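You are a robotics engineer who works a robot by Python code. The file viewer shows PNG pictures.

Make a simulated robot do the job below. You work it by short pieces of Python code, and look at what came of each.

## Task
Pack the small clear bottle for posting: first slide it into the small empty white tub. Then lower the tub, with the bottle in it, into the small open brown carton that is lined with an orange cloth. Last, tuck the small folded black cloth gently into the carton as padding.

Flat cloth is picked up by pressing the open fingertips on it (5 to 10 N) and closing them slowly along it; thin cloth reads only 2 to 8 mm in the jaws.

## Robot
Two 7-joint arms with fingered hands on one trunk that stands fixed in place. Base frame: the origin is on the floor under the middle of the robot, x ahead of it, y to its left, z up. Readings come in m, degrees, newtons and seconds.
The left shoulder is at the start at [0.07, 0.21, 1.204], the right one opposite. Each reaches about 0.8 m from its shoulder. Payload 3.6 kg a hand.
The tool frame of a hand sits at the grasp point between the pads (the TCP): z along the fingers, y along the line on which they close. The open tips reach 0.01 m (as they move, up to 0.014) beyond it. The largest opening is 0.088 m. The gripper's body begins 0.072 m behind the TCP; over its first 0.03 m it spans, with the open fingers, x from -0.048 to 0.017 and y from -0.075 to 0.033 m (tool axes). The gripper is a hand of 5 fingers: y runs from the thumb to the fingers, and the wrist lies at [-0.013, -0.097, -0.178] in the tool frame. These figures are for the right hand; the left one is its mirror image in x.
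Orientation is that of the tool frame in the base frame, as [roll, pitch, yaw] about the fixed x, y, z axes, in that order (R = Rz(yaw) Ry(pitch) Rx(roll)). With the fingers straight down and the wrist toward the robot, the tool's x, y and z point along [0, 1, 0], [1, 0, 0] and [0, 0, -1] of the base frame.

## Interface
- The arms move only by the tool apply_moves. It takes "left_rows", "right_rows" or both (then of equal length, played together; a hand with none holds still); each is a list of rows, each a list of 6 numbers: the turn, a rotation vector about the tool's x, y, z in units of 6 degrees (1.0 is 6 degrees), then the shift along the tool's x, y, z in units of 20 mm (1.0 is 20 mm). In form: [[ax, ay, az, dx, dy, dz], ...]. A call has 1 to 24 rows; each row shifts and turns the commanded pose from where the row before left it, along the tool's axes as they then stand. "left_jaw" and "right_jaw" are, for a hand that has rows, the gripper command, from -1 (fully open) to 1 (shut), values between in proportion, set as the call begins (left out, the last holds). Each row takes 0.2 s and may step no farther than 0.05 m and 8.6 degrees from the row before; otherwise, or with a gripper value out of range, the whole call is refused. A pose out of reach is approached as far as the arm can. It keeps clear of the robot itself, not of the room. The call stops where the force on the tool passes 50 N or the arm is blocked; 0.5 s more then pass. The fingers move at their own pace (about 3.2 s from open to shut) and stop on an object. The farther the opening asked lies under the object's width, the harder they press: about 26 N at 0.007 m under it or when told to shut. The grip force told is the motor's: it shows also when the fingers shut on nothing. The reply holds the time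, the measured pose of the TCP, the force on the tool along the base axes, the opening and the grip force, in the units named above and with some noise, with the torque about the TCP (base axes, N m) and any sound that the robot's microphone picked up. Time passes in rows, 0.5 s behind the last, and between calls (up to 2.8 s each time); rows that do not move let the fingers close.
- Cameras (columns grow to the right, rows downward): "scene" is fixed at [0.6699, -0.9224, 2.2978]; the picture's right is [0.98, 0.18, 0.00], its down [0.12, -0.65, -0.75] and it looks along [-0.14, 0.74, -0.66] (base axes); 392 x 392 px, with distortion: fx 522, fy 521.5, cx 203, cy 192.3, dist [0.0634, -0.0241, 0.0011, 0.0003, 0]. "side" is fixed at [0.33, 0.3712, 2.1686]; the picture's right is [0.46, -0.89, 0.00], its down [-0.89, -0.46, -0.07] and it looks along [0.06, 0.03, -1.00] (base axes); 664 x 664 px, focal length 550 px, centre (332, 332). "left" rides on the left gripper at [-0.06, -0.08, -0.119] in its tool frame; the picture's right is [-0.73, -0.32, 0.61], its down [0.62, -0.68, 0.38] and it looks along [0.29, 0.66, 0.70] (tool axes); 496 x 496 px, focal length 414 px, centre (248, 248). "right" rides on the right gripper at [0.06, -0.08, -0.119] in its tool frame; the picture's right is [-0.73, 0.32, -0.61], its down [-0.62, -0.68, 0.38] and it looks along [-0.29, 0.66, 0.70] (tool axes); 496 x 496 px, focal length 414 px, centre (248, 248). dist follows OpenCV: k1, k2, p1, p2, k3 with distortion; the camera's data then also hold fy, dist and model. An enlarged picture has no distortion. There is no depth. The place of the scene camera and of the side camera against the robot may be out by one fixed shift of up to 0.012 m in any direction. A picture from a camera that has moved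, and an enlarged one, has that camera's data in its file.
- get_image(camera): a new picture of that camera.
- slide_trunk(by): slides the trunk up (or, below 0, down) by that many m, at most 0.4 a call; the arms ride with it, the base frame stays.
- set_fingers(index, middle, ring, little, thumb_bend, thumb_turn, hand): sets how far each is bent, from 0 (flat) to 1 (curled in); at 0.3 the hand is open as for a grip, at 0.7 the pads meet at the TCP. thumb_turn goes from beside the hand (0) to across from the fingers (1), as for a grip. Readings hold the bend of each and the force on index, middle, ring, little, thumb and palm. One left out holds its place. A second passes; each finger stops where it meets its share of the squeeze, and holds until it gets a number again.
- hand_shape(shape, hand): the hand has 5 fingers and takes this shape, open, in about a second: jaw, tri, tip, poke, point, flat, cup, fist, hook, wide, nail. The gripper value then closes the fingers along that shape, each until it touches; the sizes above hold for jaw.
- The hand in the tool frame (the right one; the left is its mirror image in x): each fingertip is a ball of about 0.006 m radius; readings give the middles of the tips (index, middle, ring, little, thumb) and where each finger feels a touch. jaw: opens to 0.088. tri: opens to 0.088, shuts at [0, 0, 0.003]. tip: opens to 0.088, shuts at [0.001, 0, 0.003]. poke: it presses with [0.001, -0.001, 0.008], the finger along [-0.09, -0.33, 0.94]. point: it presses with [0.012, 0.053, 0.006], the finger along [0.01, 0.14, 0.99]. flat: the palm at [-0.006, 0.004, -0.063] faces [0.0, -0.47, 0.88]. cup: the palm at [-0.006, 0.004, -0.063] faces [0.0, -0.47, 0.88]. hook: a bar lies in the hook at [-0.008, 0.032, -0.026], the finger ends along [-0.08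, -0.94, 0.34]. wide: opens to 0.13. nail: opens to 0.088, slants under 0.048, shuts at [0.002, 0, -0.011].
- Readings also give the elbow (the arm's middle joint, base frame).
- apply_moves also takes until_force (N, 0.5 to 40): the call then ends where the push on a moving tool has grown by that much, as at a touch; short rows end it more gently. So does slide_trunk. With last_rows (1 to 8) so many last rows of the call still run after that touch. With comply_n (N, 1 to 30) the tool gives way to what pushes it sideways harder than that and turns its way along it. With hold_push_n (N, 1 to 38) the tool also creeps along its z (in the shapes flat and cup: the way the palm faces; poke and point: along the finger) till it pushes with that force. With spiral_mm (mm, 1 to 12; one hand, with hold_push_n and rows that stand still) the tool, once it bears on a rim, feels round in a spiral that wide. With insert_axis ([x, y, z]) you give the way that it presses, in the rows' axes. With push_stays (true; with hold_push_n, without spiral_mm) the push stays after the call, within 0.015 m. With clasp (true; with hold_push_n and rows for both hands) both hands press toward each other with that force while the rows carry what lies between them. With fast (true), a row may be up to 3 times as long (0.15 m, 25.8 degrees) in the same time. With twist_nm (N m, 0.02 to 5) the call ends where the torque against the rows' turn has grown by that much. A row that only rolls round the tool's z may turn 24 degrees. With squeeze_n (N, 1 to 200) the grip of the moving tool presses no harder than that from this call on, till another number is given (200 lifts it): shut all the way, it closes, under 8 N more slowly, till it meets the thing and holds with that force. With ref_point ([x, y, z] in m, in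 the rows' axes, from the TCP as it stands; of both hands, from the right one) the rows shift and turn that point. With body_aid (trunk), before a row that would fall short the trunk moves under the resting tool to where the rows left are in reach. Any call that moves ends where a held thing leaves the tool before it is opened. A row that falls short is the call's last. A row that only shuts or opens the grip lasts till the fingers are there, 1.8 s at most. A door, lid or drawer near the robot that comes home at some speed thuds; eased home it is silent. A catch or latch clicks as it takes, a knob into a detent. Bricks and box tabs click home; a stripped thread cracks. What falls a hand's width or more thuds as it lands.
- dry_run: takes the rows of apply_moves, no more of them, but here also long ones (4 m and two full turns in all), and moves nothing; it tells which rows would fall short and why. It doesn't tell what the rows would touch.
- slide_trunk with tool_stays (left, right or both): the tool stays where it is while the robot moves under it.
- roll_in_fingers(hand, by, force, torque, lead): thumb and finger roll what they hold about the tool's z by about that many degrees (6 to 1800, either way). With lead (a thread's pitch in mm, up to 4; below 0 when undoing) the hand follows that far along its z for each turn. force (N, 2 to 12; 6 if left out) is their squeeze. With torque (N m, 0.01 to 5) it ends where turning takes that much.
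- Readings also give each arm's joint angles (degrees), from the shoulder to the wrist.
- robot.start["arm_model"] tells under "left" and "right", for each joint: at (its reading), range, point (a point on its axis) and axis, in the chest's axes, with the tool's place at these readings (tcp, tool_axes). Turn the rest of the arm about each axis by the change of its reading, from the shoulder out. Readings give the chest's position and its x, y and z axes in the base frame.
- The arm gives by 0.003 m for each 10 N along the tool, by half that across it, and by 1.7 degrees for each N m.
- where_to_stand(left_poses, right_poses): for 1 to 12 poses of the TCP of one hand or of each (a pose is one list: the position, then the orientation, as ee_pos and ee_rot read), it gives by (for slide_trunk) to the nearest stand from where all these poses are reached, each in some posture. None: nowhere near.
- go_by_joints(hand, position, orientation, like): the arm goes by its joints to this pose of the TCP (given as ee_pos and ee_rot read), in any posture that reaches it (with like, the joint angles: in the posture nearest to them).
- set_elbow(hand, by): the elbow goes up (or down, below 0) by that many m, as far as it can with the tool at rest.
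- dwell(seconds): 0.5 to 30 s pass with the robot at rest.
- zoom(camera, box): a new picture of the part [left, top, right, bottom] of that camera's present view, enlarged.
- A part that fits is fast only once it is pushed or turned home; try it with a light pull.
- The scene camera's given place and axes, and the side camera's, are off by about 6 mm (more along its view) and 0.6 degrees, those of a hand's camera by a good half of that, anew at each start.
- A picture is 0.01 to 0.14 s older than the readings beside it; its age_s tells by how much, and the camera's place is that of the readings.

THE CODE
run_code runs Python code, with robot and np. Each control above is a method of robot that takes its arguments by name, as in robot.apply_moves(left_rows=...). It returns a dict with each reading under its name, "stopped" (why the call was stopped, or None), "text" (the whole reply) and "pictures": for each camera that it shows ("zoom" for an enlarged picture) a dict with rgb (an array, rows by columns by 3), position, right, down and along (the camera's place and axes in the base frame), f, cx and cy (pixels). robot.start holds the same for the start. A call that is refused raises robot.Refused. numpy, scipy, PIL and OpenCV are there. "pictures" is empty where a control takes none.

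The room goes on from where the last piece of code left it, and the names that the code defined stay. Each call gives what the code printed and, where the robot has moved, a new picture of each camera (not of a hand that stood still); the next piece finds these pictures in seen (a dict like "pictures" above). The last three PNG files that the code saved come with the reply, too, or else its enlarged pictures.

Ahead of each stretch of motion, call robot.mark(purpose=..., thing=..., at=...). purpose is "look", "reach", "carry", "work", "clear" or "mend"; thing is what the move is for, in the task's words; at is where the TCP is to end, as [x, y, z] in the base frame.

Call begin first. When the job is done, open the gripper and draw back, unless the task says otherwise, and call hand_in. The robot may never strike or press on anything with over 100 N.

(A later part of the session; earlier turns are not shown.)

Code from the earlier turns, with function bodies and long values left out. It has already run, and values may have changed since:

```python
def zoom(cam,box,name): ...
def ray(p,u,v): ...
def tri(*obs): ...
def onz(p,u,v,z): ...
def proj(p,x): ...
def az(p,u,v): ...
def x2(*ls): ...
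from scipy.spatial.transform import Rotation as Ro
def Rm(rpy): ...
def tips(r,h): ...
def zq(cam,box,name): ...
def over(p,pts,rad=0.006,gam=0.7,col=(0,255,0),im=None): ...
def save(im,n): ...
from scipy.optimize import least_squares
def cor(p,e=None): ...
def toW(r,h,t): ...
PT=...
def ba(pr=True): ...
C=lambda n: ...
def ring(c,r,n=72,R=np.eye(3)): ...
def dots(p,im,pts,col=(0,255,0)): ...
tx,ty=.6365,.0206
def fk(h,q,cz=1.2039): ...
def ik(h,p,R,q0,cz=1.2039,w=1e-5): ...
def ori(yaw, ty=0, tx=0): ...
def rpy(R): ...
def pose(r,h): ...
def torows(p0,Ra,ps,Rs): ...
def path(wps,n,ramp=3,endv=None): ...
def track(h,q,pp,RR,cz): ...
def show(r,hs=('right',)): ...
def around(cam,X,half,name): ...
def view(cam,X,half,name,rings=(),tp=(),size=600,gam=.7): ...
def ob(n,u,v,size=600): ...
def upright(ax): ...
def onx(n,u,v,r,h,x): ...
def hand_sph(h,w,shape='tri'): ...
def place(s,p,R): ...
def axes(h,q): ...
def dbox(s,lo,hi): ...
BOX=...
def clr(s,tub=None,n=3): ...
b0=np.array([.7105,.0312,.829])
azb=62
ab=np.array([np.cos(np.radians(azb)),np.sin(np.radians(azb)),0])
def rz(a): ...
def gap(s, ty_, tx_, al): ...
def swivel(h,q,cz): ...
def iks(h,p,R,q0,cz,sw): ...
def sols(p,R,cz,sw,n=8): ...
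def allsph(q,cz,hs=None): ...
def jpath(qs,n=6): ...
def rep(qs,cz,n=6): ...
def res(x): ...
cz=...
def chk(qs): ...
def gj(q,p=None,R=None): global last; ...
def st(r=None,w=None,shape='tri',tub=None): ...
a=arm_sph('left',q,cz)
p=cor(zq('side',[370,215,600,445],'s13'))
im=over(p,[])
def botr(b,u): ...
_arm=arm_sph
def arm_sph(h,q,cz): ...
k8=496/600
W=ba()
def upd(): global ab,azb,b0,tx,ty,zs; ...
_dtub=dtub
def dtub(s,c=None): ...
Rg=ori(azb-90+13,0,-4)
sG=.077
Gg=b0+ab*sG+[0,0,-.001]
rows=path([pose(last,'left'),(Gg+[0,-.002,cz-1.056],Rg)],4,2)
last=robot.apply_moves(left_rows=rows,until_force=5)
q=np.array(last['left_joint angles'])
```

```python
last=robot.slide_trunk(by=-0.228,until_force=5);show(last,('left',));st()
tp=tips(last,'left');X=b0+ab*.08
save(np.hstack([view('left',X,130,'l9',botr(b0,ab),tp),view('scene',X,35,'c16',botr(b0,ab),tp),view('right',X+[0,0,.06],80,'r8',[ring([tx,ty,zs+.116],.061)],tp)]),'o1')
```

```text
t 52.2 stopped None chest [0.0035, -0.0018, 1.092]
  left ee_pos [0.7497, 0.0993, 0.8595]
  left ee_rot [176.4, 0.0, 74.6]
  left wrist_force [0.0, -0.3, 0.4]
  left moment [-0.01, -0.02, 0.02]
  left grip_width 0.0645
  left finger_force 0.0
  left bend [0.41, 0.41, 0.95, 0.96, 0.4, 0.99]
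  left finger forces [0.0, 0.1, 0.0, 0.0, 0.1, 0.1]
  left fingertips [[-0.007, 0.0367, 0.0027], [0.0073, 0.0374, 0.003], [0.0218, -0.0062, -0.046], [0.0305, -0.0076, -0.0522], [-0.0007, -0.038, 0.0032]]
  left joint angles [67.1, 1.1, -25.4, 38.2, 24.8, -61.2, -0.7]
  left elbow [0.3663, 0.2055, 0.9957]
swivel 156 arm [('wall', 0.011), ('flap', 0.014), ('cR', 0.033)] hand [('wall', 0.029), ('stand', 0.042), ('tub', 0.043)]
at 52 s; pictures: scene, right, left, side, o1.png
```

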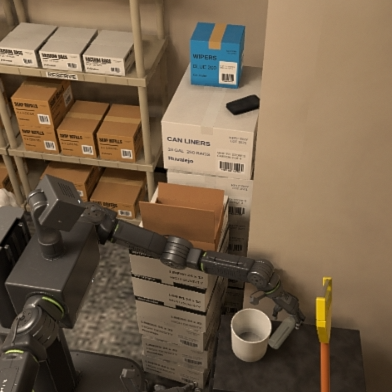

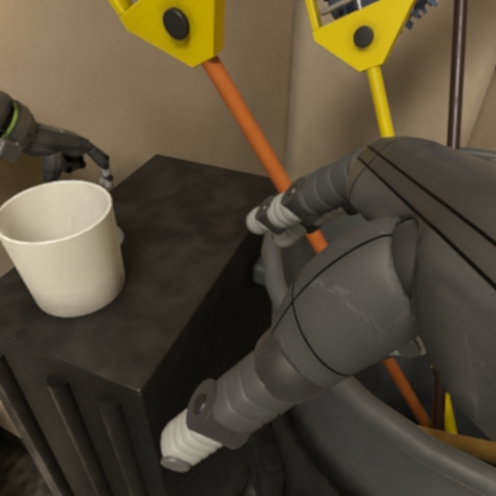

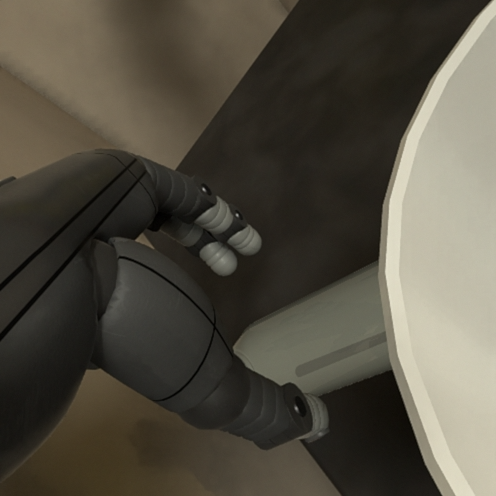

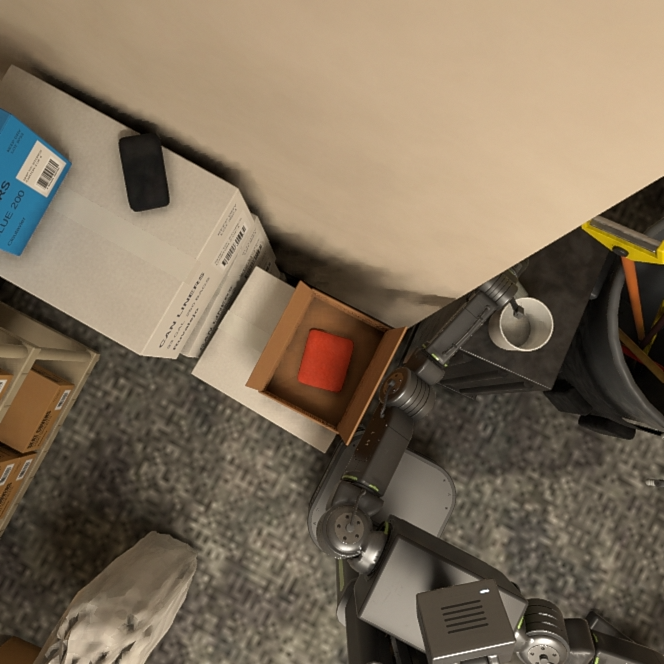

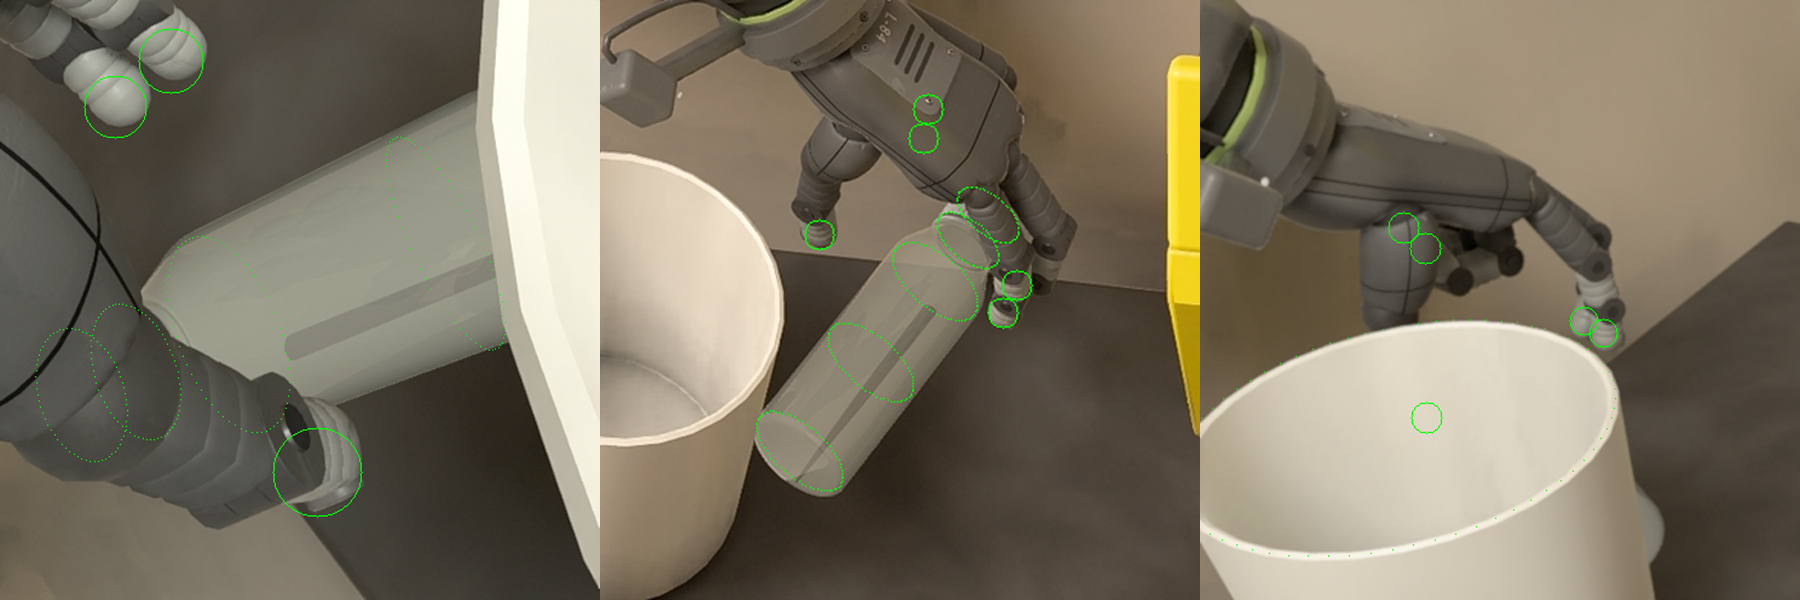

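```python
last=robot.slide_trunk(by=-0.0375,until_force=3);print(last['left_ee_pos'],last['stopped'],last['left_finger forces']);st()
if not last['stopped']:
    last=robot.apply_moves(left_rows=[[0]*6]*3,left_jaw=1,squeeze_n=16)
show(last,('left',));st()
tp=tips(last,'left');print(tp.round(4))
save(np.hstack([view('left',X,130,'l9',botr(b0,ab),tp),view('scene',X,35,'c16',botr(b0,ab),tp)]),'o1')
```

```text
[0.7505, 0.0981, 0.8201] None [0.0, 0.0, 0.0, 0.0, 0.1, 0.0]
swivel 157 arm [('wall', 0.012), ('flap', 0.017), ('cR', 0.032)] hand [('stand', 0.003), ('tub', 0.009), ('wall', 0.03)]
t 57.9 stopped None chest [0.0028, -0.0015, 1.0549]
  left ee_pos [0.7506, 0.0983, 0.8197]
  left ee_rot [176.4, 0.0, 74.6]
  left wrist_force [-0.1, 0.3, -0.1]
  left moment [-0.02, -0.01, 0.0]
  left grip_width 0.0305
  left finger_force 16.0
  left bend [0.59, 0.57, 1.0, 1.0, 0.55, 1.0]
  left finger forces [8.7, 7.3, 0.0, 0.0, 15.9, 0.0]
  left fingertips [[-0.0071, 0.0179, 0.003], [0.0077, 0.021, 0.0026], [0.0207, -0.006, -0.0512], [0.0312, -0.0061, -0.058], [0.0001, -0.0277, 0.0028]]
  left joint angles [66.9, 1.0, -24.7, 38.4, 24.3, -61.3, -0.9]
  left elbow [0.3634, 0.2049, 0.9584]
  > left_mean force: [-0.01, -0.04, 0.17]
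  > left_touch: [[-0.0064, 0.0143, 0.0034], [0.0077, 0.0173, 0.002], -, -, [-0.0011, -0.0244, 0.0018]]
  > right_mean force: [0.12, 0.0, 0.06]
  > left joints allow a turn about the tool's z of: [20.0, -40.0]
swivel 157 arm [('wall', 0.012), ('flap', 0.017), ('cR', 0.031)] hand [('stand', 0.004), ('tub', 0.008), ('wall', 0.03)]
[[0.7661 0.0867 0.8178]
 [0.773  0.1001 0.8184]
 [0.7472 0.1207 0.8704]
 [0.7495 0.131  0.8772]
 [0.7241 0.1057 0.8152]]
at 58 s; pictures: scene, right, left, side, o1.png
```

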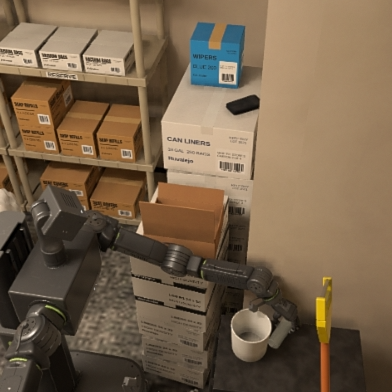

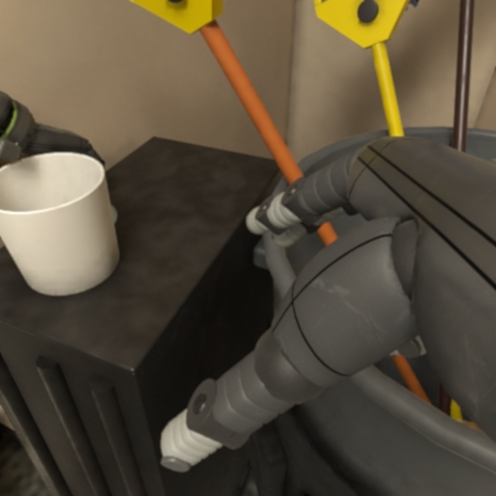

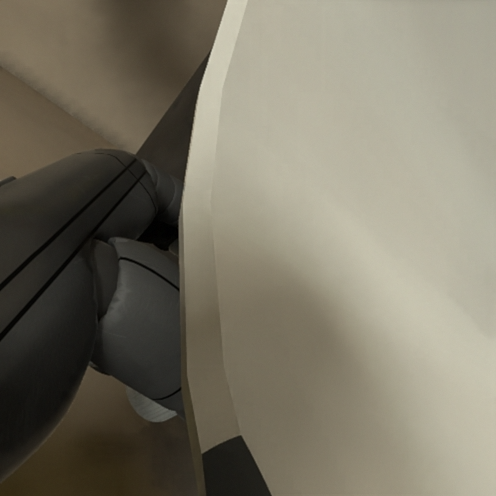

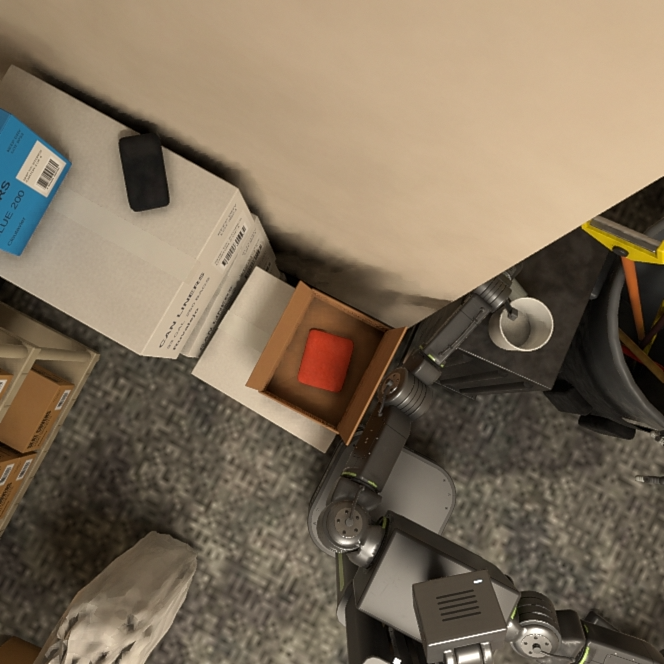

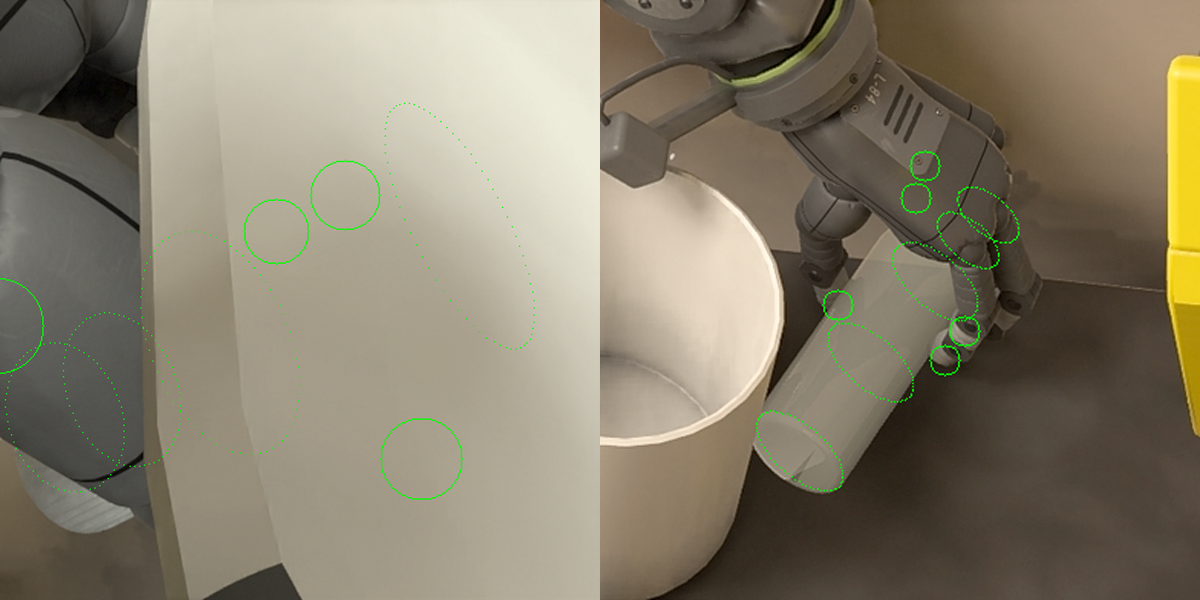

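```python
p,R=pose(last,'left')
robot.mark(purpose='carry',thing='small clear bottle',at=[0.65,0.03,0.90])
rows=path([(p,R),(p+[0,0,.008],rz(1)@R),(p+[.002,-.004,.05],rz(9)@R)],7,2);print(robot.dry_run(left_rows=rows)['text'][:60])
last=robot.apply_moves(left_rows=rows);show(last,('left',));st()
tp=tips(last,'left');X=pose(last,'left')[0]
save(np.hstack([view('left',X,200,'l9',[],tp),view('scene',X,35,'c16',[],tp)]),'o1')
```

```text
every row is in reach
left fingertips at the last pose, as n
t 59.8 stopped None chest [0.0028, -0.0015, 1.0549]
  left ee_pos [0.7525, 0.0951, 0.8703]
  left ee_rot [176.2, -0.1, 83.7]
  left wrist_force [0.1, -0.4, -0.9]
  left moment [0.0, -0.01, 0.05]
  left grip_width 0.0303
  left finger_force 16.4
  left bend [0.59, 0.57, 1.0, 1.0, 0.55, 1.0]
  left finger forces [8.5, 7.3, 0.0, 0.0, 16.1, 0.0]
  left fingertips [[-0.0071, 0.0179, 0.003], [0.0077, 0.021, 0.0026], [0.0205, -0.0035, -0.0546], [0.0308, -0.004, -0.0598], [0.0001, -0.0277, 0.0028]]
  left joint angles [70.5, -0.2, -25.8, 41.7, 17.4, -68.2, 12.0]
  left elbow [0.3672, 0.1935, 0.9756]
  > left_touch: [[-0.0063, 0.0143, 0.0034], [0.0077, 0.0171, 0.0019], -, -, [-0.0009, -0.0239, 0.002]]
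  > left joints allow a turn about the tool's z of: [30.0, -40.0]
swivel 156 arm [('flap', 0.02), ('wall', 0.028), ('cR', 0.037)] hand [('tub', 0.04), ('wall', 0.045), ('stand', 0.054)]
at 60 s; pictures: scene, left, side, o1.png
```

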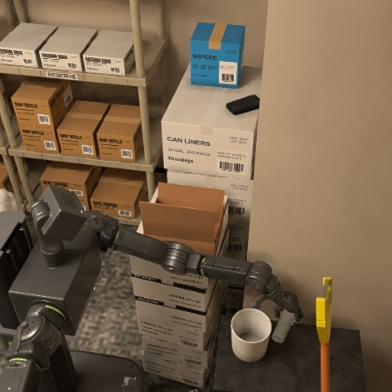

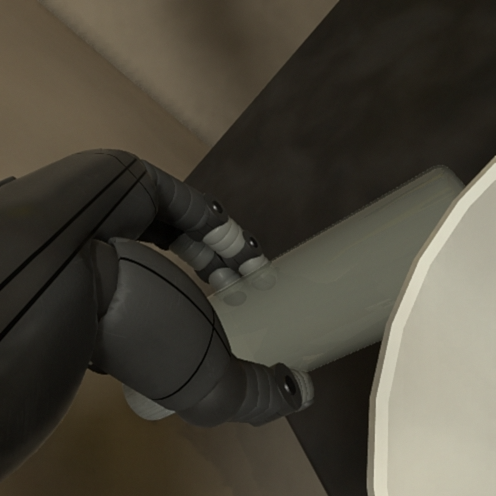

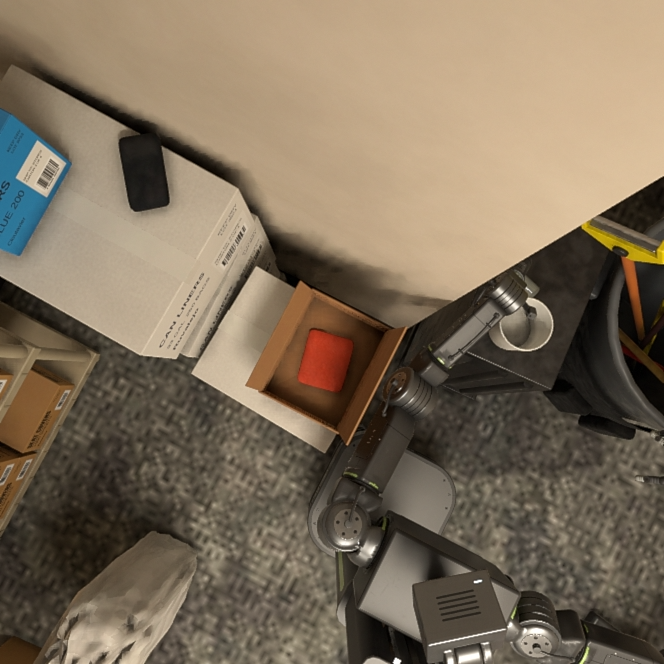

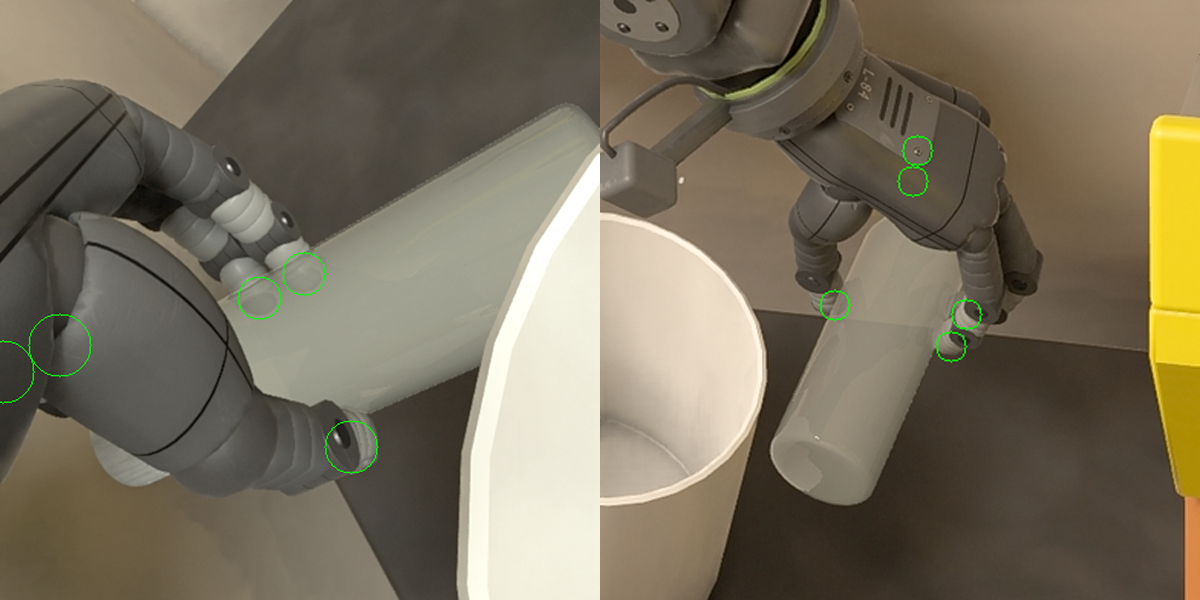

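```python
def fitbot(edges,bots,caps,b,u):
    def f(x):
        b=x[:3];u=x[3:]/np.linalg.norm(x[3:]);o=[.1*(np.linalg.norm(x[3:])-1)]
        for e in edges:
            a,d=ray(*e);n=np.cross(d,u);o.append(abs((b-a)@n)/np.linalg.norm(n)-.019)
        for L,t in((bots,0),(caps,.136)):
            for e in L:
                a,d=ray(*e);o+=list(np.cross(b+u*t-a,d))
        return np.array(o)
    s=least_squares(f,np.r_[b,u]);print('fit res mm',(np.abs(s.fun).max()*1000).round(1));return s.x[:3],s.x[3:]/np.linalg.norm(s.x[3:])
p,R=pose(last,'left');u=rz(9)@ab
b,u=fitbot([ob('l9',310,247),ob('l9',555,106),ob('l9',370,413),ob('l9',485,360),ob('c16',254,248),ob('c16',174,436),ob('c16',335,338),ob('c16',274,488)],[ob('c16',217,468)],[],p-u*.077,u)
bT,uT=R.T@(b-p),R.T@u;print(b,u,bT,uT)
def bsph(b,u):return np.array([np.r_[b+u*t,.019] for t in np.linspace(.019,.1,9)]+[np.r_[b+u*.125,.0165]]+[np.r_[x,.002] for x in botr(b,u)[0][::6]])
print([clr(bsph(b+[0,0,z],u),n=2) for z in(0,.02,.04,.06,.2)])
if min(dtub(bsph(b+[0,0,z],u)) for z in np.arange(0,.1,.01))>.005:
    last=robot.slide_trunk(by=.22);show(last,('left',));st()
    tp=tips(last,'left');p,R=pose(last,'left');b,u=p+R@bT,R@uT
    save(np.hstack([view('left',p,240,'l9',botr(b,u),tp),view('scene',p,35,'c16',botr(b,u),tp),view('side',p,60,'s14',botr(b,u),tp)]),'o1')
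```

```text
fit res mm 1.3
[0.72515048 0.02106072 0.87322659] [0.26550881 0.96180267 0.06663863] [-0.07658811 -0.01881499 -0.00431669] [ 0.98524453  0.16231691 -0.05428112]
[[('tub', 0.007), ('wall', 0.042)], [('tub', 0.006), ('wall', 0.042)], [('tub', 0.005), ('wall', 0.042)], [('tub', 0.008), ('wall', 0.042)], [('wall', 0.042), ('mop', 0.059)]]
t 63.6 stopped None chest [0.0035, -0.0014, 1.2723]
  left ee_pos [0.7523, 0.0939, 1.0891]
  left ee_rot [176.2, -0.1, 83.8]
  left wrist_force [0.0, 0.0, -0.2]
  left moment [-0.01, 0.01, 0.01]
  left grip_width 0.0299
  left finger_force 15.9
  left bend [0.59, 0.57, 1.0, 1.0, 0.57, 1.0]
  left finger forces [8.5, 7.4, 0.0, 0.0, 16.1, 0.0]
  left fingertips [[-0.0069, 0.0174, 0.0029], [0.007, 0.0212, 0.0031], [0.0205, -0.0035, -0.0546], [0.0308, -0.004, -0.0598], [0.0023, -0.0268, 0.0028]]
  left joint angles [70.4, 0.0, -26.5, 42.1, 17.8, -68.5, 12.4]
  left elbow [0.3659, 0.1967, 1.1935]
  > left_touch: [[-0.0061, 0.0138, 0.0027], [0.0079, 0.0167, 0.0028], -, -, [0.0008, -0.0245, 0.0016]]
swivel 155 arm [('wall', 0.028), ('flap', 0.035), ('mop', 0.149)] hand [('mop', 0.025), ('wall', 0.047), ('mopstick', 0.136)]
at 64 s; pictures: scene, right, left, side, o1.png
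```

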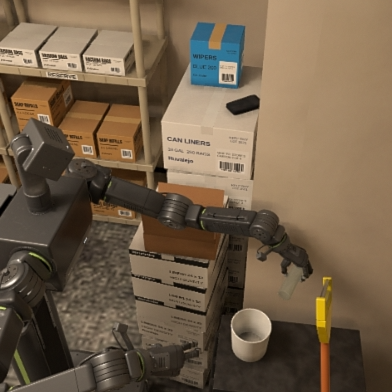

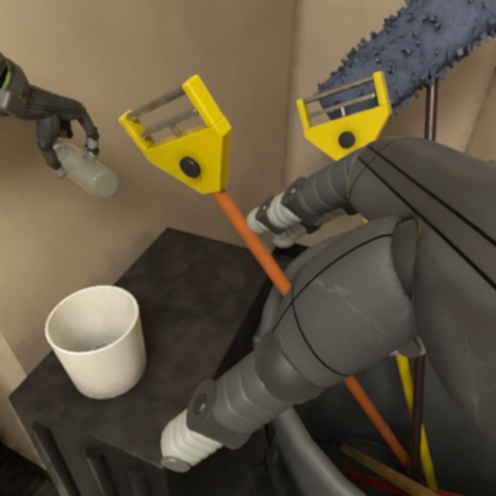

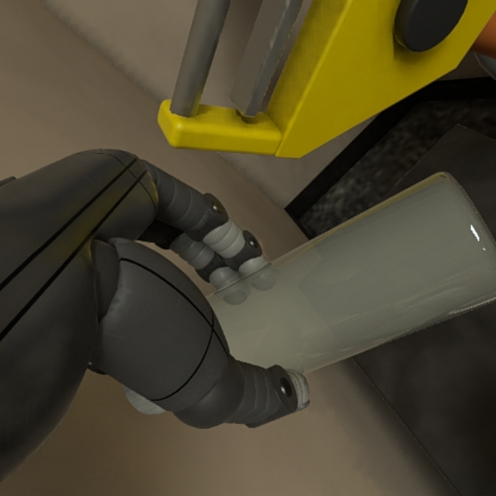

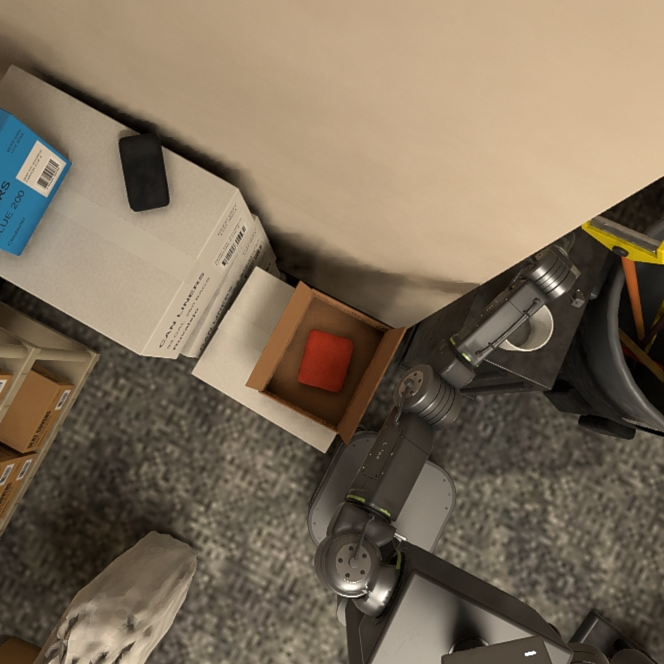

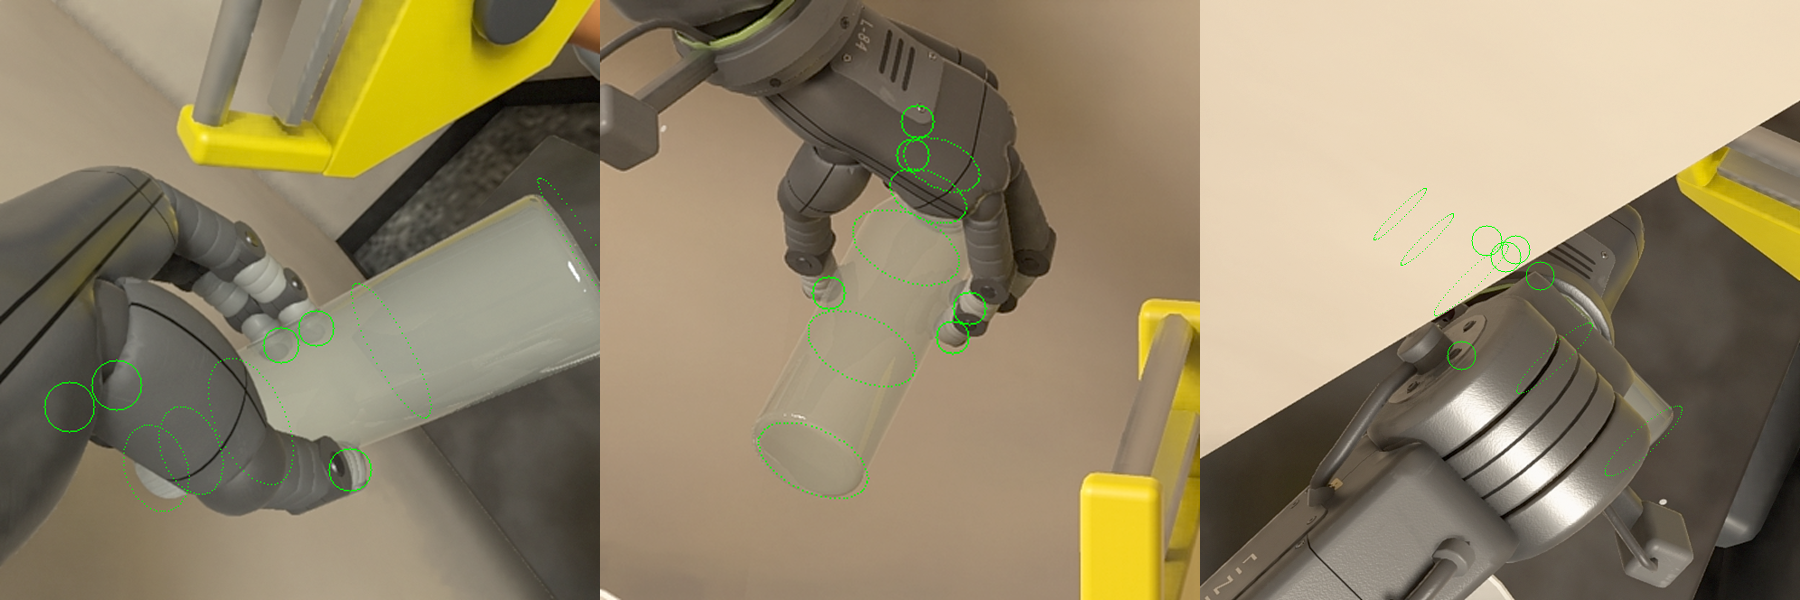

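```python
p,R=pose(last,'left')
b,u=fitbot([ob('l9',335,298),ob('l9',520,198),ob('l9',368,443),ob('l9',590,347),ob('c16',245,212),ob('c16',154,418),ob('c16',335,345),ob('c16',266,478)],[ob('c16',209,455)],[],b,u)
bT,uT=R.T@(b-p),R.T@u;bT+=uT*.001;print(bT,uT)
def Rfor(al,azm,roll):
    a=np.radians(al);u=np.array([np.sin(a)*np.cos(np.radians(azm)),np.sin(a)*np.sin(np.radians(azm)),np.cos(a)])
    R=ori(azm-90,90-al,0);v=np.cross(R@uT,u);R=Ro.from_rotvec(v/np.linalg.norm(v)*np.arccos((R@uT)@u)).as_matrix()@R
    return Ro.from_rotvec(u*np.radians(roll)).as_matrix()@R,u
hs=hand_sph('left',.042);hs[:,1]-=.002*(hs[:,2]>-.02);out=[]
for al in(20,25,30,34,38,42):
  for roll in(-30,-20,-10,0,10,20,30,40):
    Rr,u=Rfor(al,90,roll);best=None;a=np.radians(al)
    H=place(hs,-Rr@bT,Rr);Bs=bsph(np.zeros(3),u)
    for dx in(-.01,-.005,0,.005,.01):
      for dy in(-.037,-.034,-.03,-.025):
        for dz in np.arange(0,.05,.002):
            bb=np.array([tx+dx,ty+dy,zs+.004+.019*np.sin(a)+dz,0])
            if dtub(H+bb)>.002 and dtub(Bs+bb)>0:
                if best is None or dz<best[0]:best=(round(dz,3),al,roll,dx,dy,round(dtub(Bs+bb),3))
                break
    if best:out.append(best)
for o in sorted(out)[:14]:print(o)
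```

```text
fit res mm 4.5
[-0.07282342 -0.01973395 -0.00428169] [ 0.98215506  0.16765603 -0.08522262]
(np.float64(0.01), 34, 10, -0.01, -0.025, np.float64(0.001))
(np.float64(0.01), 38, 0, -0.005, -0.034, np.float64(0.001))
(np.float64(0.01), 38, 10, -0.01, -0.034, np.float64(0.0))
(np.float64(0.014), 34, 0, -0.01, -0.025, np.float64(0.004))
(np.float64(0.014), 38, -10, 0, -0.034, np.float64(0.003))
(np.float64(0.018), 30, 10, -0.01, -0.025, np.float64(0.009))
(np.float64(0.018), 34, -10, -0.005, -0.025, np.float64(0.008))
(np.float64(0.018), 38, -20, 0, -0.025, np.float64(0.001))
(np.float64(0.018), 42, -10, -0.005, -0.037, np.float64(0.0))
(np.float64(0.018), 42, 0, -0.005, -0.037, np.float64(0.0))
(np.float64(0.02), 30, 0, -0.005, -0.025, np.float64(0.011))
(np.float64(0.02), 34, -20, 0.005, -0.03, np.float64(0.007))
(np.float64(0.02), 42, -20, 0, -0.037, np.float64(0.002))
(np.float64(0.02), 42, 10, -0.01, -0.037, np.float64(0.001))
at 64 s; pictures: none, as the robot has not moved
```

```python
p,R=pose(last,'left')
b,u=fitbot([ob('l9',335,298),ob('l9',520,198),ob('l9',368,443),ob('l9',590,347),ob('c16',245,212),ob('c16',154,418),ob('c16',266,478)],[ob('c16',209,455)],[],p+R@bT,R@uT)
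bT,uT=R.T@(b-p),R.T@u;print(bT,uT)
AZ=55
def inspose(al=36,roll=2,dx=-.007,dy=-.029,gap=.012):
    Ri,ui=Rfor(al,AZ,roll);bb=np.array([tx,ty,zs+.004+.019*np.sin(np.radians(al))+gap])+rz(AZ-90)@[dx,dy,0]
    return bb-Ri@bT,Ri,bb,ui
Pi,Ri,bb,ui=inspose();print(Pi,rpy(Ri),[(w,round(dtub(place(hand_sph('left',w),Pi,Ri)),4)) for w in(.036,.046,.052)],dtub(bsph(bb,ui)))
rows=path([(p,R),(Pi+[.012,.004,.135],Ri),(Pi+[0,0,.095],Ri),(Pi+[0,0,.055],Ri)],20,3);print(path.mx,robot.dry_run(left_rows=rows)['text'][:150])
cz=last['chest position'][2];q=np.array(last['left_joint angles']);ok=True
for pp,RR in list(zip(*path.last))[::2]:
    o=[]
    for sw in(155,120,90):
        q2,e=iks('left',pp,RR,q,cz,sw);o.append(clr(arm_sph('left',q2,cz))[0])
        if sw==155:q=q2
    print(q.round(),o,clr(bsph(pp+RR@bT,RR@uT))[0])
```

```text
fit res mm 1.9
[-0.0741183  -0.02030031 -0.0047763 ] [ 0.98210607  0.15036579 -0.11339218]
[0.65570248 0.03987678 0.88587852] [171.88554357 -46.97158363  68.06323505] [(0.036, np.float64(0.0003)), (0.046, np.float64(-0.0022)), (0.052, np.float64(-0.0037))] 0.001998848496531737
(np.float64(0.021), np.float64(3.8)) every row is in reach
left fingertips at the last pose, as now bent (base frame): [[0.67, 0.029, 0.937], [0.677, 0.036, 0.948], [0.635, 0.021, 0.995],
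[ 71.  -1. -27.  40.  17. -67.  12.] [('wall', 0.033), ('wall', 0.021), ('wall', 0.018)] ('wall', 0.043)
[ 68.  -1. -28.  47.  12. -70.  11.] [('flap', 0.033), ('flap', 0.03), ('wall', 0.033)] ('wall', 0.052)
[ 63.  -2. -29.  55.   6. -73.  10.] [('flap', 0.03), ('flap', 0.017), ('wall', 0.053)] ('wall', 0.065)
[ 59.  -3. -31.  61.  -0. -75.   7.] [('flap', 0.031), ('flap', 0.006), ('flap', 0.056)] ('wall', 0.077)
[ 55.  -3. -33.  66.  -7. -76.   5.] [('flap', 0.032), ('flap', -0.003), ('flap', 0.047)] ('wall', 0.089)
[ 51.  -4. -35.  70. -13. -75.   2.] [('flap', 0.034), ('flap', -0.009), ('flap', 0.037)] ('tub', 0.081)
[ 47.  -4. -38.  72. -19. -74.   0.] [('flap', 0.035), ('flap', -0.01), ('flap', 0.026)] ('tub', 0.066)
[ 43.  -4. -41.  74. -25. -73.  -1.] [('flap', 0.035), ('flap', -0.013), ('flap', 0.016)] ('tub', 0.049)
[ 40.  -4. -42.  71. -28. -69.   4.] [('flap', 0.035), ('flap', -0.011), ('flap', 0.005)] ('tub', 0.015)
[ 39.  -4. -43.  67. -30. -66.   7.] [('flap', 0.037), ('flap', -0.006), ('flap', 0.005)] ('tub', 0.01)
at 64 s; pictures: scene, side
```

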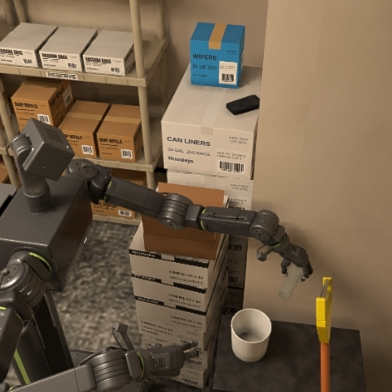

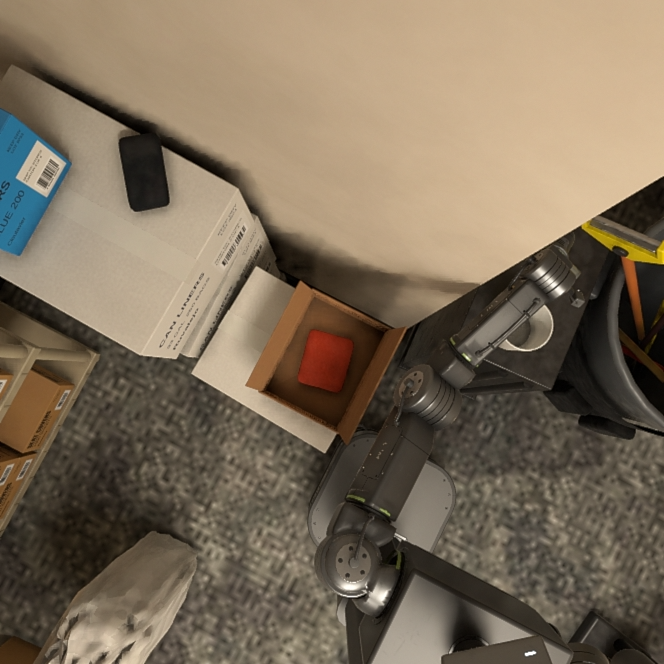

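```python
def worst(pp,RR,cz,sws=(150,125,100),step=3,tub=None):
    res=[]
    for sw in sws:
        q=np.array(last['left_joint angles']);w=('',9);j6=0;em=0
        for a,b in list(zip(pp,RR))[::-1][::step][::-1]:
            q,e=iks('left',a,b,q,cz,sw);c=clr(arm_sph('left',q,cz),tub)[0];j6=max(j6,abs(q[5]));em=max(em,e)
            if c[1]<w[1]:w=c
        res.append((sw,w,round(j6),round(em,3)))
    return res
for AZ in(55,65,75,85):
    Pi,Ri,bb,ui=inspose(gap=.016)
    rows=path([(p,R),(Pi+[.012,.004,.13],Ri),(Pi+[0,0,.09],Ri),(Pi+[0,0,.05],Ri)],20,3)
    print(AZ,np.linalg.norm(Pi+Ri@[.013,-.097,-.178]-[.073,.209,cz]).round(3),worst(*path.last,cz))
```

```text
55 0.551 [(150, ('flap', 0.023), 76, np.float64(0.0)), (125, ('flap', -0.009), 77, np.float64(0.0)), (100, ('flap', -0.008), 76, np.float64(0.0))]
65 0.568 [(150, ('flap', 0.027), 80, np.float64(0.0)), (125, ('flap', 0.009), 81, np.float64(0.004)), (100, ('flap', 0.019), 81, np.float64(0.001))]
75 0.587 [(150, ('flap', 0.031), 81, np.float64(0.002)), (125, ('flap', 0.021), 81, np.float64(0.006)), (100, ('wall', 0.026), 81, np.float64(0.003))]
85 0.608 [(150, ('flap', 0.036), 81, np.float64(0.006)), (125, ('flap', 0.029), 81, np.float64(0.007)), (100, ('wall', 0.027), 81, np.float64(0.005))]
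at 64 s; pictures: none, as the robot has not moved
```

```python
AZ=70;Pi,Ri,bb,ui=inspose(gap=.016)
rows=path([(p,R),(Pi+[.014,.006,.122],Ri),(Pi+[0,0,.09],Ri),(Pi+[0,0,.04],Ri)],22,3);d=robot.dry_run(left_rows=rows)['text'];print(path.mx,d[:150])
mn=min(dtub(bsph(a+b@bT,b@uT)) for a,b in zip(*path.last));print(mn)
if d.startswith('every') and mn>.006:
    robot.mark(purpose='carry',thing='small clear bottle',at=[float(v) for v in Pi])
    last=robot.apply_moves(left_rows=rows);show(last,('left',));st()
    tp=tips(last,'left');p,R=pose(last,'left');b,u=p+R@bT,R@uT;rr=botr(b,u)+[ring([tx,ty,zs+.116],.061,144)]
    save(np.hstack([view('right',p,70,'r9',rr,tp),view('scene',p,38,'c16',rr,tp),view('side',p,55,'s14',rr,tp)]),'o1')
```

```text
(np.float64(0.018), np.float64(3.3)) every row is in reach
left fingertips at the last pose, as now bent (base frame): [[0.666, 0.036, 0.926], [0.671, 0.045, 0.937], [0.635, 0.02, 0.984],
0.009815424977363273
t 68.7 stopped None chest [0.0033, -0.0029, 1.2732]
  left ee_pos [0.6503, 0.0418, 0.9303]
  left ee_rot [172.0, -46.7, 83.1]
  left wrist_force [0.6, -0.4, -1.6]
  left moment [0.01, 0.01, 0.01]
  left grip_width 0.0297
  left finger_force 15.9
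  left bend [0.59, 0.57, 1.0, 1.0, 0.55, 1.0]
  left finger forces [8.9, 6.7, 0.0, 0.0, 15.7, 0.0]
  left fingertips [[-0.0075, 0.017, 0.0033], [0.007, 0.0212, 0.0031], [0.0226, -0.0045, -0.054], [0.0308, -0.004, -0.0598], [0.0, -0.0281, 0.0028]]
  left joint angles [71.2, -2.7, -105.1, 53.6, 19.3, -78.9, 53.2]
  left elbow [0.3547, 0.1669, 1.1712]
  > left_touch: [[-0.006, 0.0145, 0.0029], [0.0082, 0.0165, 0.0035], -, -, [0.0001, -0.0243, 0.0017]]
  > left joints allow a turn about the tool's z of: [70.0, -30.0]
swivel 86 arm [('flap', 0.046), ('tub', 0.107), ('wall', 0.154)] hand [('tub', 0.016), ('stand', 0.113), ('mop', 0.138)]
at 69 s; pictures: scene, left, side, o1.png
```

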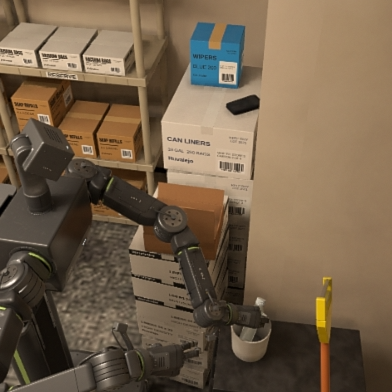

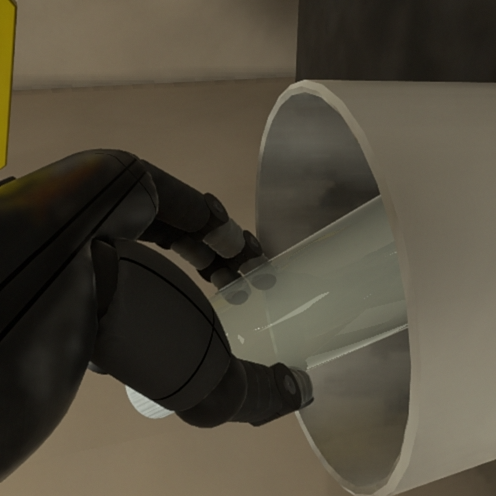

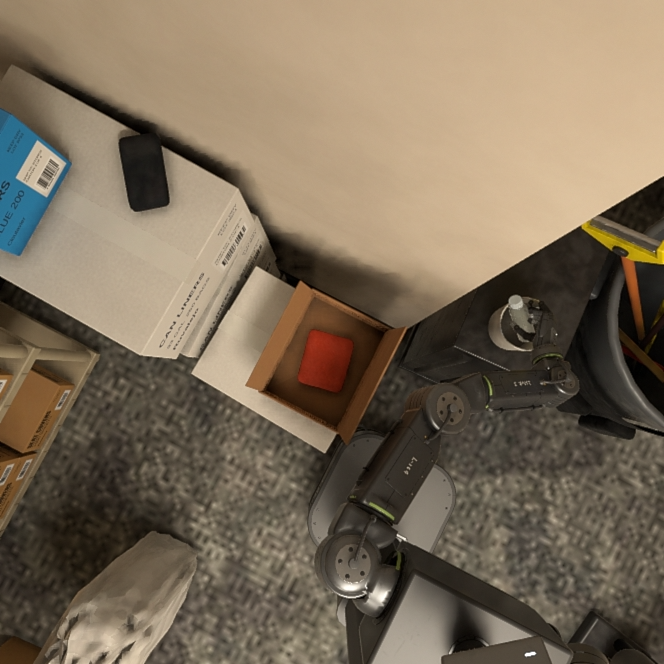

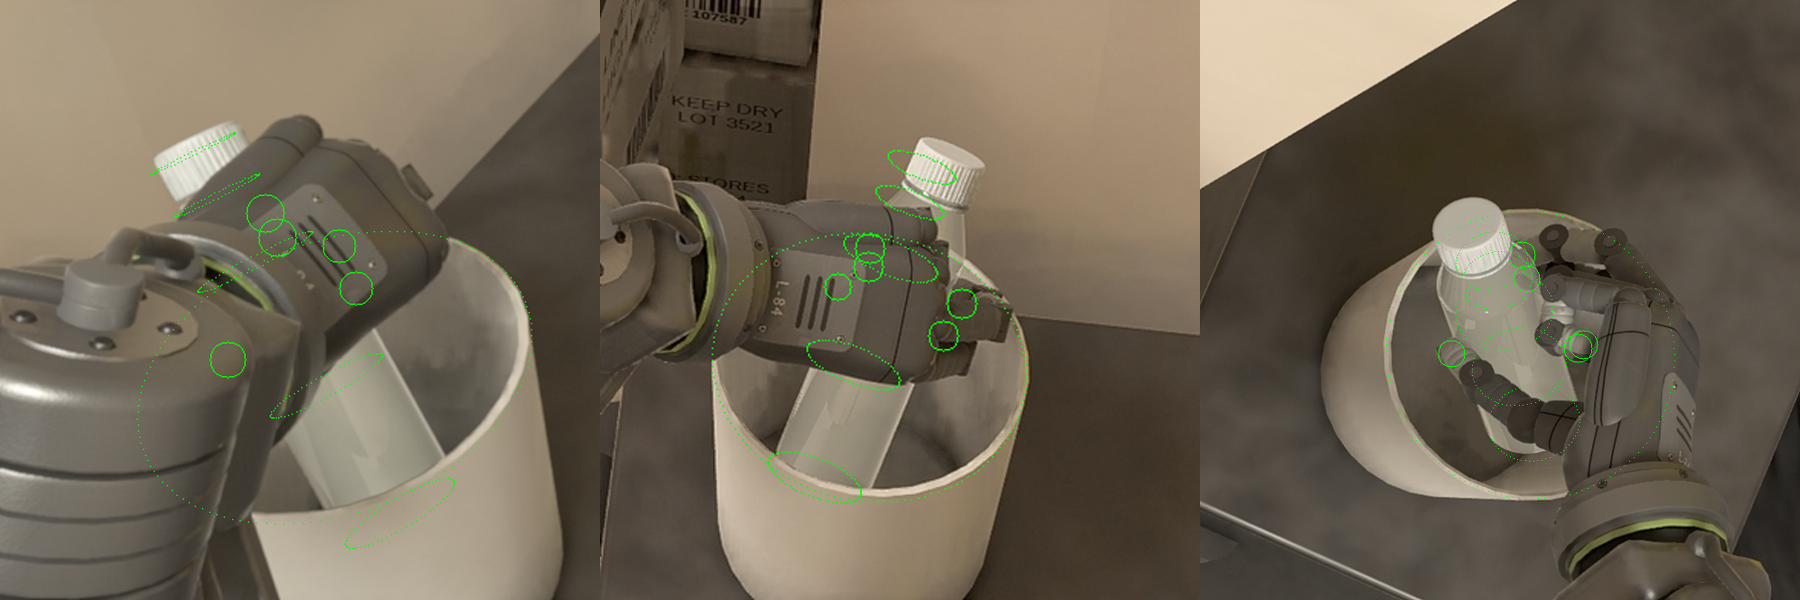

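```python
p,R=pose(last,'left')
b,u=fitbot([ob('c16',210,370),ob('c16',177,458),ob('c16',312,385),ob('c16',270,485),ob('r9',375,330),ob('r9',445,455),ob('r9',292,432),ob('r9',325,505)],[],[ob('c16',352,153),ob('s14',268,222),ob('r9',193,143)],p+R@bT,R@uT)
bT,uT=R.T@(b-p),R.T@u;print(b,u,np.degrees(np.arccos(u[2])),bT,uT)
def lowest(b,u):return b[2]-.019*np.sqrt(1-u[2]**2)-zs-.004
hs=hand_sph('left',.048);out=[]
fw=np.array([np.cos(np.radians(AZ)),np.sin(np.radians(AZ)),0]);sdw=np.cross(fw,[0,0,1])
for da in(-4,-2,0,2,4):
  R2=Ro.from_rotvec(sdw*np.radians(da)).as_matrix()@R;H=place(hs,p,R2);Bs=bsph(p+R2@bT,R2@uT)
  for a in np.arange(-.008,.009,.002):
    for c in np.arange(-.012,.005,.002):
      for dz in np.arange(-.06,-.03,.002):
        o=np.r_[fw*a+sdw*c+[0,0,dz],0]
        if dtub(H+o)>.001 and dtub(Bs+o)>0:
            out.append((round(lowest(p+o[:3]+R2@bT,R2@uT),4),da,round(a,3),round(c,3),round(dz,3),round(dtub(Bs+o),4)));break
for o in sorted(out)[:12]:print(*o)
```

```text
fit res mm 1.2
[ 0.62668214 -0.00472499  0.87868871] [0.25712622 0.63187666 0.73117576] 43.01494717215341 [-0.07118381 -0.01764421 -0.0027659 ] [0.98352894 0.18072997 0.00273878]
0.0154 4 -0.008 0.0 -0.038 0.0004
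0.0174 4 -0.008 -0.004 -0.036 0.0019
0.0174 4 -0.008 -0.002 -0.036 0.002
0.0174 4 -0.006 -0.008 -0.036 0.0005
0.0174 4 -0.006 -0.006 -0.036 0.0006
0.0174 4 -0.006 -0.004 -0.036 0.0008
0.0174 4 -0.006 -0.002 -0.036 0.0008
0.0174 4 -0.006 0.0 -0.036 0.0009
0.0186 2 -0.008 -0.006 -0.036 0.0
0.0186 2 -0.008 -0.004 -0.036 0.0001
0.0186 2 -0.008 -0.002 -0.036 0.0002
0.0186 2 -0.008 0.0 -0.036 0.0003
at 69 s; pictures: none, as the robot has not moved
```

```python
out=[]
for da in(4,6,8,10,12):
 for rl in(-6,0,6):
  R2=Ro.from_rotvec(sdw*np.radians(da)).as_matrix()@Ro.from_rotvec(u*np.radians(rl)).as_matrix()@R;H=place(hs,p,R2);Bs=bsph(p+R2@bT,R2@uT)
  for a in np.arange(-.016,.003,.002):
    for c in np.arange(-.008,.007,.002):
      for dz in np.arange(-.05,-.03,.001):
        o=np.r_[fw*a+sdw*c+[0,0,dz],0]
        if dtub(H+o)>.001 and dtub(Bs+o)>0.0015:
            out.append((round(lowest(p+o[:3]+R2@bT,R2@uT),4),da,rl,round(a,3),round(c,3),round(dz,3),round(dtub(Bs+o),4)));break
for o in sorted(out)[:12]:print(*o)
```

```text
0.0153 6 0 -0.006 0.0 -0.037 0.0017
0.0153 8 0 -0.002 -0.002 -0.036 0.0021
0.0155 8 6 -0.002 -0.008 -0.036 0.002
0.0155 8 6 -0.002 -0.006 -0.036 0.0024
0.0163 6 0 -0.006 -0.002 -0.036 0.0025
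0.0163 8 0 -0.004 0.0 -0.035 0.004
0.0163 8 0 -0.002 -0.004 -0.035 0.0024
0.0165 8 6 -0.004 -0.006 -0.035 0.0042
0.0166 6 6 -0.006 -0.008 -0.036 0.0026
0.0166 6 6 -0.006 -0.006 -0.036 0.0027
0.0166 6 6 -0.004 -0.008 -0.036 0.0016
0.0166 6 6 -0.004 -0.006 -0.036 0.0017
at 69 s; pictures: none, as the robot has not moved
```

```python
R2=Ro.from_rotvec(sdw*np.radians(8)).as_matrix()@R;P2=p+fw*-.003+sdw*-.001+[0,0,-.037]
rows=path([(p,R),(P2+[0,0,.012],R2),(P2,R2)],9,2);print(robot.dry_run(left_rows=rows)['text'][:100])
last=robot.apply_moves(left_rows=rows,until_force=2);show(last,('left',));st()
tp=tips(last,'left');p,R=pose(last,'left');b,u=p+R@bT,R@uT;rr=botr(b,u)+[ring([tx,ty,zs+.116],.061,144)];print(lowest(b,u))
save(np.hstack([view('right',p,70,'r9',rr,tp),view('scene',p,38,'c16',rr,tp),view('side',p,55,'s14',rr,tp)]),'o1')
```

```text
every row is in reach
left fingertips at the last pose, as now bent (base frame): [[0.666, 0.035, 0.
t 71.1 stopped None chest [0.0031, -0.0032, 1.2734]
  left ee_pos [0.646, 0.0394, 0.8954]
  left ee_rot [168.5, -54.3, 85.6]
  left wrist_force [0.1, -0.1, -0.3]
  left moment [0.01, 0.07, 0.01]
  left grip_width 0.0297
  left finger_force 15.8
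  left bend [0.59, 0.57, 1.0, 1.0, 0.55, 1.0]
  left finger forces [8.7, 6.8, 0.0, 0.0, 16.1, 0.0]
  left fingertips [[-0.0075, 0.017, 0.0033], [0.007, 0.0212, 0.0031], [0.0226, -0.0045, -0.054], [0.0308, -0.004, -0.0598], [0.0, -0.0281, 0.0028]]
  left joint angles [60.3, -10.2, -97.7, 37.5, 1.6, -76.4, 49.0]
  left elbow [0.328, 0.1286, 1.1231]
  > left_touch: [[-0.0067, 0.0143, 0.0032], [0.0081, 0.0168, 0.003], -, -, [0.0, -0.0238, 0.002]]
  > left joints allow a turn about the tool's z of: [60.0, -10.0]
swivel 98 arm [('flap', 0.061), ('tub', 0.084), ('stand', 0.144)] hand [('tub', 0.001), ('stand', 0.078), ('mopstick', 0.143)]
0.016396808503778563
at 71 s; pictures: scene, left, side, o1.png
```

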